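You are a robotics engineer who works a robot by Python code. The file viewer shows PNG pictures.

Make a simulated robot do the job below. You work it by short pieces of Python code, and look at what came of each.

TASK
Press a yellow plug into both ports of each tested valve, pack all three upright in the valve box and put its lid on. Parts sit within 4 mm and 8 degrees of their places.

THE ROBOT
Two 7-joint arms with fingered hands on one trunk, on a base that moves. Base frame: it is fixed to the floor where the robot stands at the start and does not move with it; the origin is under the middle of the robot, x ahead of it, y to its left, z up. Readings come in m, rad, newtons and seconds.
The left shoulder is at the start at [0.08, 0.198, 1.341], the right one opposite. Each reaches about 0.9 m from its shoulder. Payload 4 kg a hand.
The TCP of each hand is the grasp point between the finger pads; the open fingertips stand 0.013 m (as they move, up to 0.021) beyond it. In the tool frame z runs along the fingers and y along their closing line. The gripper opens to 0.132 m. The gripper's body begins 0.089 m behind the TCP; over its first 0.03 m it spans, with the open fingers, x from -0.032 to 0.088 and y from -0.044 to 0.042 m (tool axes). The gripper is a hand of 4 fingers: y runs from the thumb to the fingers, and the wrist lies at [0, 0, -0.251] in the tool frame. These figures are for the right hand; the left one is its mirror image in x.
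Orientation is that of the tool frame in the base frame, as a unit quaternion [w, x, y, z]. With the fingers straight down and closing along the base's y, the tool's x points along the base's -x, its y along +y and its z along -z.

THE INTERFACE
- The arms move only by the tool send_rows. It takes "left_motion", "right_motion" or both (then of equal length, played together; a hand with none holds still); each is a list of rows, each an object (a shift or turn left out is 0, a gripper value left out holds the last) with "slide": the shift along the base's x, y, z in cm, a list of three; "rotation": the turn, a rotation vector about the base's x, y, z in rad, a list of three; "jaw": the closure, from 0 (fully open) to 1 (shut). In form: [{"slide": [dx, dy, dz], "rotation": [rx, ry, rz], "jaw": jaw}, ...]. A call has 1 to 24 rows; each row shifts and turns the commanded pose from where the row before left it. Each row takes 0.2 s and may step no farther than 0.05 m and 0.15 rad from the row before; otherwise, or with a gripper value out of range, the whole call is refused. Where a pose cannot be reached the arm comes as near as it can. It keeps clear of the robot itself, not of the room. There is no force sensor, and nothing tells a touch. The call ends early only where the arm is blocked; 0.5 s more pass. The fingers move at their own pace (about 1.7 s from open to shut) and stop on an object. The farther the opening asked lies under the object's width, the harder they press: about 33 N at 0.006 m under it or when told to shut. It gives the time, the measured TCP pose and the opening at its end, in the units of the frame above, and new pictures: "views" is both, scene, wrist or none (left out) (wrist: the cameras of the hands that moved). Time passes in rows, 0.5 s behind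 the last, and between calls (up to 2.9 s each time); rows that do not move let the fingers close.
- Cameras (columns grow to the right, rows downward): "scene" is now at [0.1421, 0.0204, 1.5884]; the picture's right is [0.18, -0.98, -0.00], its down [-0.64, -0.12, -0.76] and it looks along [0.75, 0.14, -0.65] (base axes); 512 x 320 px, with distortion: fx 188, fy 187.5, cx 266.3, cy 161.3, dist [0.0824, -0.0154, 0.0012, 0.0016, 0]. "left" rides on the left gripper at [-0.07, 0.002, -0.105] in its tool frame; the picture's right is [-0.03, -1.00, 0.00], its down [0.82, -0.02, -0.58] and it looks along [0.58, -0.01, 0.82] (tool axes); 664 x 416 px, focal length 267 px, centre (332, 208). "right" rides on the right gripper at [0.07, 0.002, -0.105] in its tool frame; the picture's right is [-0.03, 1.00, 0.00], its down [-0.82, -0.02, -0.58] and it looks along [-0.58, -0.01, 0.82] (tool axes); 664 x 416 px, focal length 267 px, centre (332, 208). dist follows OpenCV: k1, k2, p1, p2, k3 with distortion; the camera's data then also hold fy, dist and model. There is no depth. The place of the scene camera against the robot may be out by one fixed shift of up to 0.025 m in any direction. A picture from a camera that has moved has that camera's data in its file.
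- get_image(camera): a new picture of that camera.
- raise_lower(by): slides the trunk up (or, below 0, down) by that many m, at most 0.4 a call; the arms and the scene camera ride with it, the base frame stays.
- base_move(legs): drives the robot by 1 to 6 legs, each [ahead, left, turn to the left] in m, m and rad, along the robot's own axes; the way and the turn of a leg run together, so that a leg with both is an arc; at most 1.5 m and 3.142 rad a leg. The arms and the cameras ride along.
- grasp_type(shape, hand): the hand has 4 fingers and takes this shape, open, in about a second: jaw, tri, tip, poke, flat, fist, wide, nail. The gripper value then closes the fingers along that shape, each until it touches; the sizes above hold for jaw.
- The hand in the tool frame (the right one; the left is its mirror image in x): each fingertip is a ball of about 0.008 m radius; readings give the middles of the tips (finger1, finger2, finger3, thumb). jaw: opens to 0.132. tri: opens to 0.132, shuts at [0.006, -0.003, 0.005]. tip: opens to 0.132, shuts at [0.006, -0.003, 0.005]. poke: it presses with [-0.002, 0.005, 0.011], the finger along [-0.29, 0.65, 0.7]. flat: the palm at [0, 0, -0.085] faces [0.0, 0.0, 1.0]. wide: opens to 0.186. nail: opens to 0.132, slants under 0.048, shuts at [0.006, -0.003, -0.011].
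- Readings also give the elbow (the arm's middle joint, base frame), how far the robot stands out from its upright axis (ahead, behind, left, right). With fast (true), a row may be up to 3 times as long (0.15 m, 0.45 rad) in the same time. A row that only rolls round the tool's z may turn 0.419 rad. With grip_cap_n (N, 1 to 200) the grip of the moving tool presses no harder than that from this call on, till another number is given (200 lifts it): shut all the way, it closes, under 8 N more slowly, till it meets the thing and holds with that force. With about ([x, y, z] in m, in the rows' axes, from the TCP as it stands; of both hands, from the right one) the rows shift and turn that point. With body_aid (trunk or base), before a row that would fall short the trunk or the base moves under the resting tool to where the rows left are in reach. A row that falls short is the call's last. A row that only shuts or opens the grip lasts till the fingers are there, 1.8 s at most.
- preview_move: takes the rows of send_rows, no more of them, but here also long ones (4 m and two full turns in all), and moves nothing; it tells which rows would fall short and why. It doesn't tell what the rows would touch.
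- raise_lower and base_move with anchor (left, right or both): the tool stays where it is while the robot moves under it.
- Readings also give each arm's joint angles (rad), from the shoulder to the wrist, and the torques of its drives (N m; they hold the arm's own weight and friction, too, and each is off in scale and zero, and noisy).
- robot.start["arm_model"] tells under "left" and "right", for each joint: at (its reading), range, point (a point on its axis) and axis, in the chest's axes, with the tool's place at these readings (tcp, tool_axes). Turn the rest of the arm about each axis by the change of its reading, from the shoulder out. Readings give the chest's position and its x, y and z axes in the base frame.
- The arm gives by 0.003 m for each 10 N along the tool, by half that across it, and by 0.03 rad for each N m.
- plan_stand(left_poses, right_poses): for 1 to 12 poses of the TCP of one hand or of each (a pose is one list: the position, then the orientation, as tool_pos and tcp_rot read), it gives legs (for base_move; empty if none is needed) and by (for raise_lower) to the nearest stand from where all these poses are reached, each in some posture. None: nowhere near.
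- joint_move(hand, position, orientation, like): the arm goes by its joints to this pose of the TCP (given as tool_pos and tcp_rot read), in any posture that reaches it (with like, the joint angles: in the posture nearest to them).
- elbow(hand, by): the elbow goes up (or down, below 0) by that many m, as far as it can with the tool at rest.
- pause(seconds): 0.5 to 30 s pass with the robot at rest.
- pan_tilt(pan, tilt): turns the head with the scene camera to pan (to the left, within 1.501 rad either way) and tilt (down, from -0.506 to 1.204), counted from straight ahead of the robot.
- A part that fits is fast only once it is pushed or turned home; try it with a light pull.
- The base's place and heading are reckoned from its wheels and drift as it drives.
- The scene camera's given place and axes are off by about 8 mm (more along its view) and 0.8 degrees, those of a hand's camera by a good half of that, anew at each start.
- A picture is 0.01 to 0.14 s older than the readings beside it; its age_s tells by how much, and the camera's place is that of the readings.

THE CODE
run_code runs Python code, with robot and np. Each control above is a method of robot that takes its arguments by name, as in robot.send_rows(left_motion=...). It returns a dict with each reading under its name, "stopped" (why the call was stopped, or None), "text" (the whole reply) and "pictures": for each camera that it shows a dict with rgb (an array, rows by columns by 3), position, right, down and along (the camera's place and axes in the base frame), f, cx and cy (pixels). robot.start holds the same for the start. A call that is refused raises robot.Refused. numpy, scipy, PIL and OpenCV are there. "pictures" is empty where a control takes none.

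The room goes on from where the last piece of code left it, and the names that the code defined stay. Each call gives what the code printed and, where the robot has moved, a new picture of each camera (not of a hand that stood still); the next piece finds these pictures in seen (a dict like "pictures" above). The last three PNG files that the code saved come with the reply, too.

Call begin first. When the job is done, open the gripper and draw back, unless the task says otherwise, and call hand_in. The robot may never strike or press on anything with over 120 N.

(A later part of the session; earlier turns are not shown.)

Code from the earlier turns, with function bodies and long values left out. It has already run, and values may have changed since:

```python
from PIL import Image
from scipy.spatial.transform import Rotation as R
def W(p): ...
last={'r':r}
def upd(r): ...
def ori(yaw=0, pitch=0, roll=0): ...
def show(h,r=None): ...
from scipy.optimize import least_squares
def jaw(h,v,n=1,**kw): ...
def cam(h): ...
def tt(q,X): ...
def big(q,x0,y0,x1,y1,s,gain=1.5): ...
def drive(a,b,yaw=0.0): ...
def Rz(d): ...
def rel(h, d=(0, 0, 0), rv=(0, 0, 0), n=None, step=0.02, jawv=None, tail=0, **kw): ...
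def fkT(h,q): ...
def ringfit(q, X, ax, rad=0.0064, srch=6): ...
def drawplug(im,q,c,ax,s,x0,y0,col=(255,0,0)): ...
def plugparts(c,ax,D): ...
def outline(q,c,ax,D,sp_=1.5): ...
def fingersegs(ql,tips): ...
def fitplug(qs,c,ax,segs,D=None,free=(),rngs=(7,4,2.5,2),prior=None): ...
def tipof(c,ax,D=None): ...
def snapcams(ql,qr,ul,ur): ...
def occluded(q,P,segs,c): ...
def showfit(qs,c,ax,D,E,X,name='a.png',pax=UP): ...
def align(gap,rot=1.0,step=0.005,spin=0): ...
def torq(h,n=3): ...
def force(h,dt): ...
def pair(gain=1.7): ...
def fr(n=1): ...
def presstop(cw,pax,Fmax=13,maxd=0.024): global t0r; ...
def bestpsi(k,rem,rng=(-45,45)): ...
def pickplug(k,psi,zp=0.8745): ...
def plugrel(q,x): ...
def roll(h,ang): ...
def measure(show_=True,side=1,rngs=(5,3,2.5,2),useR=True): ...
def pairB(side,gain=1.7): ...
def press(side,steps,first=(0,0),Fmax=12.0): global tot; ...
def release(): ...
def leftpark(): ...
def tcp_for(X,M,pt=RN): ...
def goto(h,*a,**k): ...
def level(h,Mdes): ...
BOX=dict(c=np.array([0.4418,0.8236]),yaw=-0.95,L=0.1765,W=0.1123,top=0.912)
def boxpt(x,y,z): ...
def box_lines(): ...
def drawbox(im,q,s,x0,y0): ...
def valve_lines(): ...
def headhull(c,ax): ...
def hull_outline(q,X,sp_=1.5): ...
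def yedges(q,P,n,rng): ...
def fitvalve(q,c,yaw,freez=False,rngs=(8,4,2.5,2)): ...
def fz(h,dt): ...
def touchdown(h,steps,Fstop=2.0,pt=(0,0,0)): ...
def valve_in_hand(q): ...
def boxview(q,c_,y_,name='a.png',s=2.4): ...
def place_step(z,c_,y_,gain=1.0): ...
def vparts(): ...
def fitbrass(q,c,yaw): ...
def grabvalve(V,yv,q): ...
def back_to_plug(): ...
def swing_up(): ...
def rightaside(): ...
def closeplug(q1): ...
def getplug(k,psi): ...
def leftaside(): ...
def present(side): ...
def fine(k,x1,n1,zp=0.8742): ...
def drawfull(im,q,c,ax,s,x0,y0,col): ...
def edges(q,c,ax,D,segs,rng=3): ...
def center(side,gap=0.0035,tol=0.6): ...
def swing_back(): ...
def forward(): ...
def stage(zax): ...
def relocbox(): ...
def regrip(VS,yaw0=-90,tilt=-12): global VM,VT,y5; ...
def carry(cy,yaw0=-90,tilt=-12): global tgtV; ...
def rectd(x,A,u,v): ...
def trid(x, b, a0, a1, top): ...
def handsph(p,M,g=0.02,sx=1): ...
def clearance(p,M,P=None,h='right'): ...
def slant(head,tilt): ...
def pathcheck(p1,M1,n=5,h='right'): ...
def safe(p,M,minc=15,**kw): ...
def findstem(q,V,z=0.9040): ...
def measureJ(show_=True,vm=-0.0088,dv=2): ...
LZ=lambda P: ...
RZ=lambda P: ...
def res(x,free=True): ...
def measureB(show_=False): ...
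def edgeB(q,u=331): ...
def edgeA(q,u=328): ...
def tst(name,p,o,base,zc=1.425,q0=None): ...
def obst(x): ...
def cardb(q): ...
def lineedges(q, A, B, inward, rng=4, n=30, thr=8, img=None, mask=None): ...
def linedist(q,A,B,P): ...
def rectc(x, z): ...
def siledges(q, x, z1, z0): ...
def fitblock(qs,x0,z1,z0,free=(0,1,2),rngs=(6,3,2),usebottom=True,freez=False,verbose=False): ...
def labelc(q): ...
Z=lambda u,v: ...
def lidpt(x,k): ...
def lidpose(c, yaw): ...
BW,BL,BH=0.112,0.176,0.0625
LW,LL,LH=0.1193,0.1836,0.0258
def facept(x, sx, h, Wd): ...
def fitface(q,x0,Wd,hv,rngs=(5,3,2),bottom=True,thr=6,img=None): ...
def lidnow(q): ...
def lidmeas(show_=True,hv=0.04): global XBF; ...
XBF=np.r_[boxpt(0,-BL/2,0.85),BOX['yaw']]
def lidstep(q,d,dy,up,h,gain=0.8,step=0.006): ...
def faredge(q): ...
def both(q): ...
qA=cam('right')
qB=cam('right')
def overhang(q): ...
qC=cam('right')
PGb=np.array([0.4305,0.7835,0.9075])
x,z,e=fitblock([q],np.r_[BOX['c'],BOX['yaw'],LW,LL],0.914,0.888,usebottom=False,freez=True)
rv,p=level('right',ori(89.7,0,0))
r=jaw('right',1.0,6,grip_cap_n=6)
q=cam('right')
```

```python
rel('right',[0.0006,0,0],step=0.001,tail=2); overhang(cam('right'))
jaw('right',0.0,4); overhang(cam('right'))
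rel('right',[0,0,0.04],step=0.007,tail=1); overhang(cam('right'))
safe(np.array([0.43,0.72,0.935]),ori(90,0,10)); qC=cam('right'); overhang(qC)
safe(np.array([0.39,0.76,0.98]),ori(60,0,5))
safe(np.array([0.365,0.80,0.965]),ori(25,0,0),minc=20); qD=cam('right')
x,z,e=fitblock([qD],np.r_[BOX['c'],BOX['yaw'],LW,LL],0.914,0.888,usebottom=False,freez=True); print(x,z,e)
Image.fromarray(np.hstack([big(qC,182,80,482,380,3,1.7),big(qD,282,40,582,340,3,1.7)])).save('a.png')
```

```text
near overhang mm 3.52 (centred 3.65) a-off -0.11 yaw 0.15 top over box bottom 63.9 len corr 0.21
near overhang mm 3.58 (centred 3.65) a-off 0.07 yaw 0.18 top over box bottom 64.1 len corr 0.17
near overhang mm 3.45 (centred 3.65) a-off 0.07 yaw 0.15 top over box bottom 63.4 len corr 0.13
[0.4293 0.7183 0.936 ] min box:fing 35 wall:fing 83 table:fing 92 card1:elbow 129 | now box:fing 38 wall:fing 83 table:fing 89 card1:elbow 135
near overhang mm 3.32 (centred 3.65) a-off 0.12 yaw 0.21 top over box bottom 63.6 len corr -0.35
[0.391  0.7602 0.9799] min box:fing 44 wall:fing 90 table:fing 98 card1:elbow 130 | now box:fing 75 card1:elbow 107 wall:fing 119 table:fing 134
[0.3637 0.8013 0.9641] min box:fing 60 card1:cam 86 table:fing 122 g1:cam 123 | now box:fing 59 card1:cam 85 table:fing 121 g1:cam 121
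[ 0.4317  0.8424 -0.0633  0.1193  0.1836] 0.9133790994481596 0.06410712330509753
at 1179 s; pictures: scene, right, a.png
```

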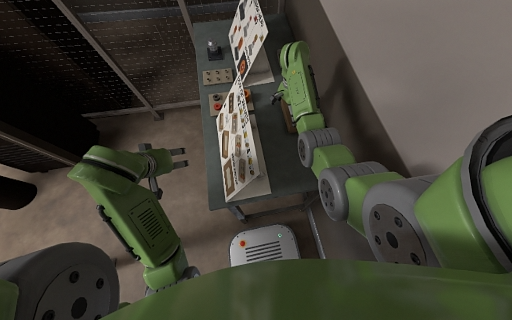

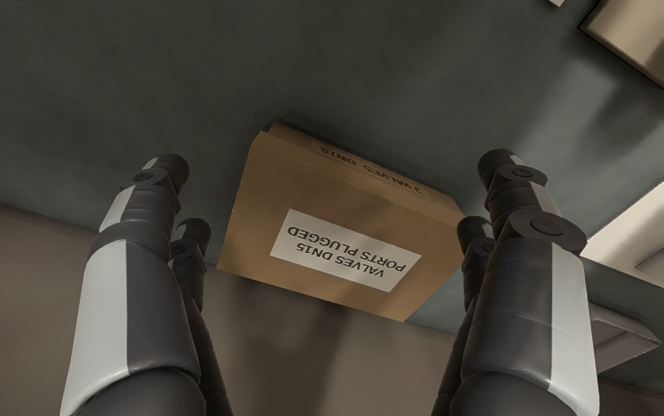

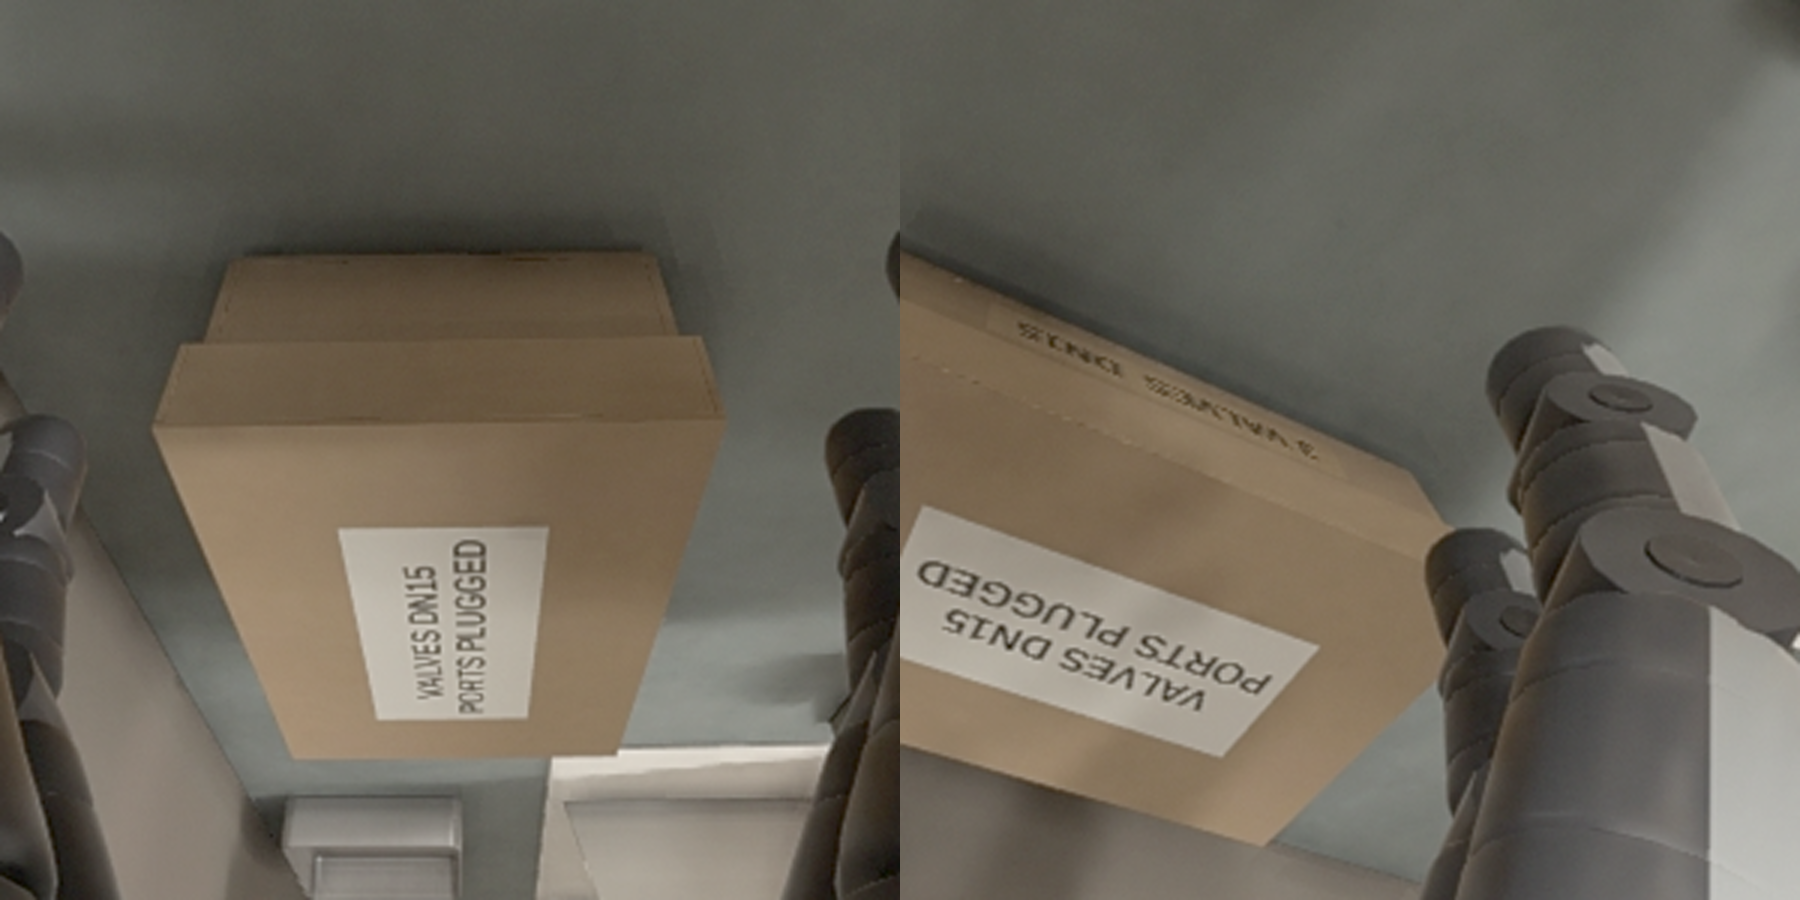

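```python
safe(np.array([0.40,0.76,1.04]),ori(70,0,5))
safe(np.array([0.39,0.70,1.16]),ori(90,0,20))
jaw('left',0.0,6)
drive(0.15,0.06,90)
upd(robot.pan_tilt(pan=-0.15,tilt=0.95))
sc=last['r']['pictures']['scene']; Image.fromarray(big(sc,150,30,400,260,4.5,1.3)).save('a.png')
show('left'); show('right')
```

```text
[0.4    0.7595 1.0435] min box:fing 74 card1:cam 91 table:fing 136 g1:fing 140 | now wall:fing 109 card1:elbow 117 box:fing 137 g1:fing 194
[0.3902 0.701  1.1589] min  | now wall:fing 123 card1:elbow 147 g1:fing 250 box:fing 258
base None [ 0.145   0.0543 89.496 ]
left T [-0.076   0.4529  1.0962] z-axis [-0.006   0.5004 -0.8658] y-axis [ 1.      0.0004 -0.0067] open 0.1316 q [0.12, -0.457, 0.447, 2.412, 2.286, 2.402, 0.571] stopped None
right T [0.3867 0.566  1.1612] z-axis [ 0.0095  0.3384 -0.9409] y-axis [-1.      0.0059 -0.008 ] open 0.1317 q [0.115, -0.339, 1.316, 1.367, 2.061, 2.658, 0.365] stopped None
at 1189 s; pictures: scene, right, left, a.png
```

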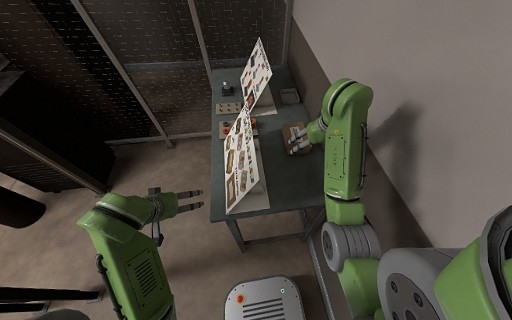

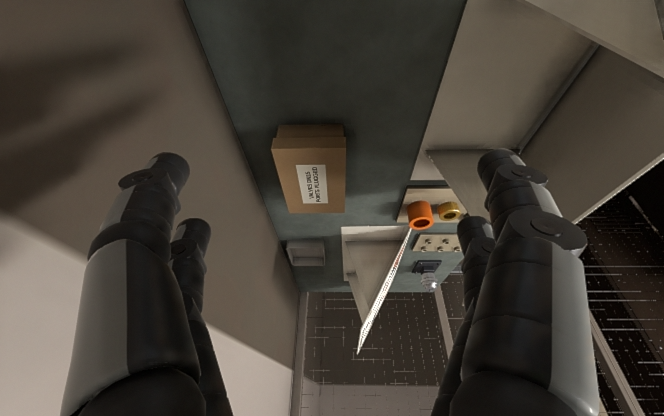

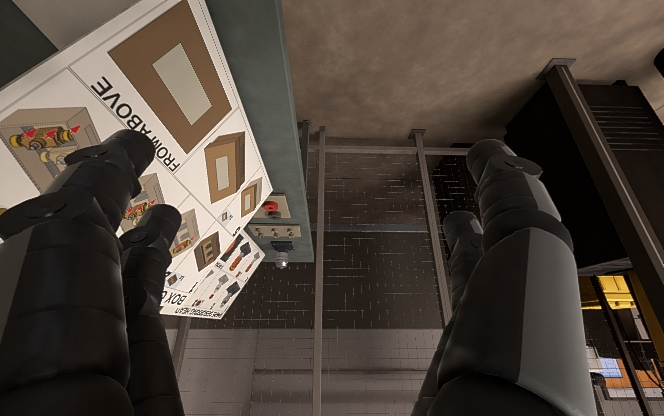

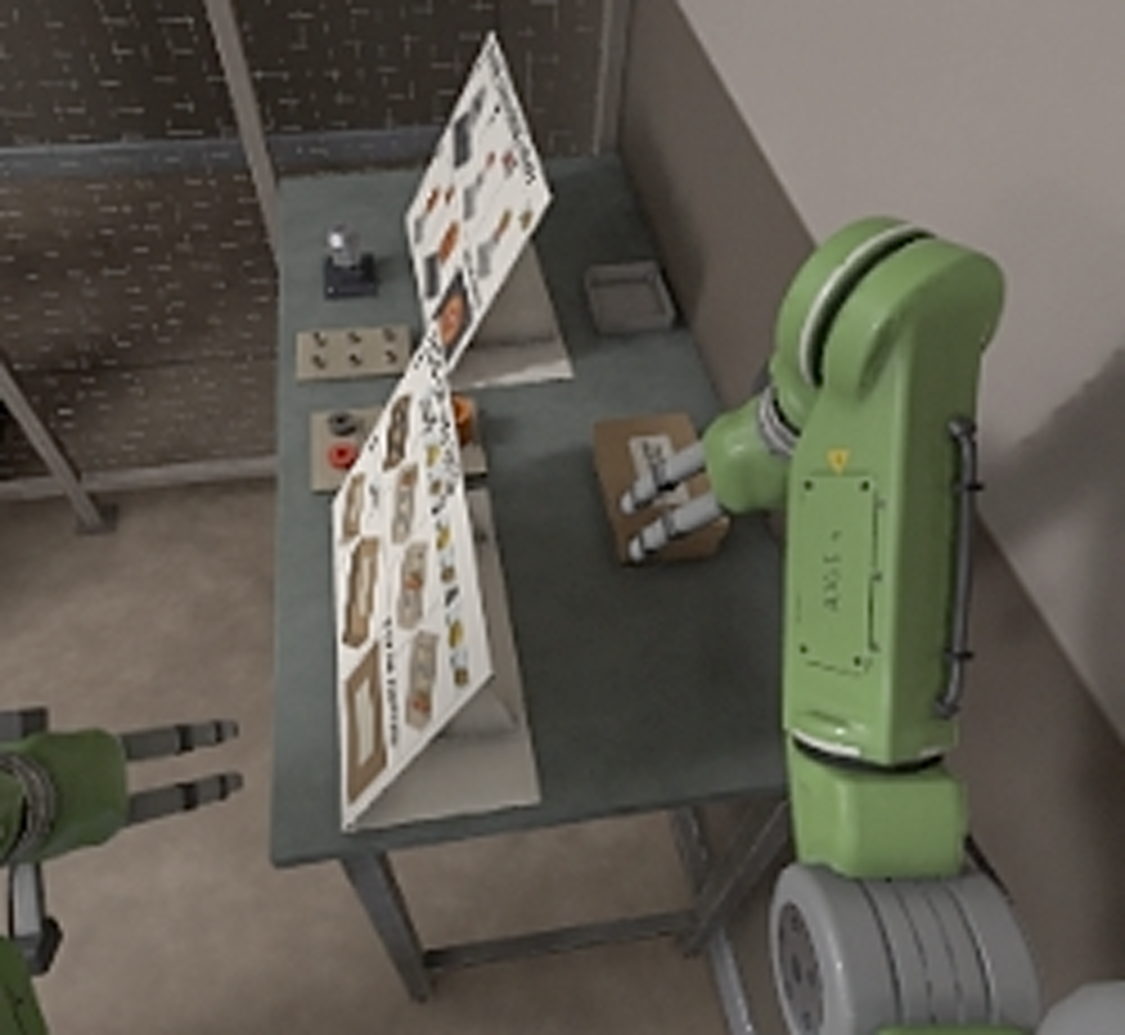

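Request:
hand_in()

```text
Handed in.
```

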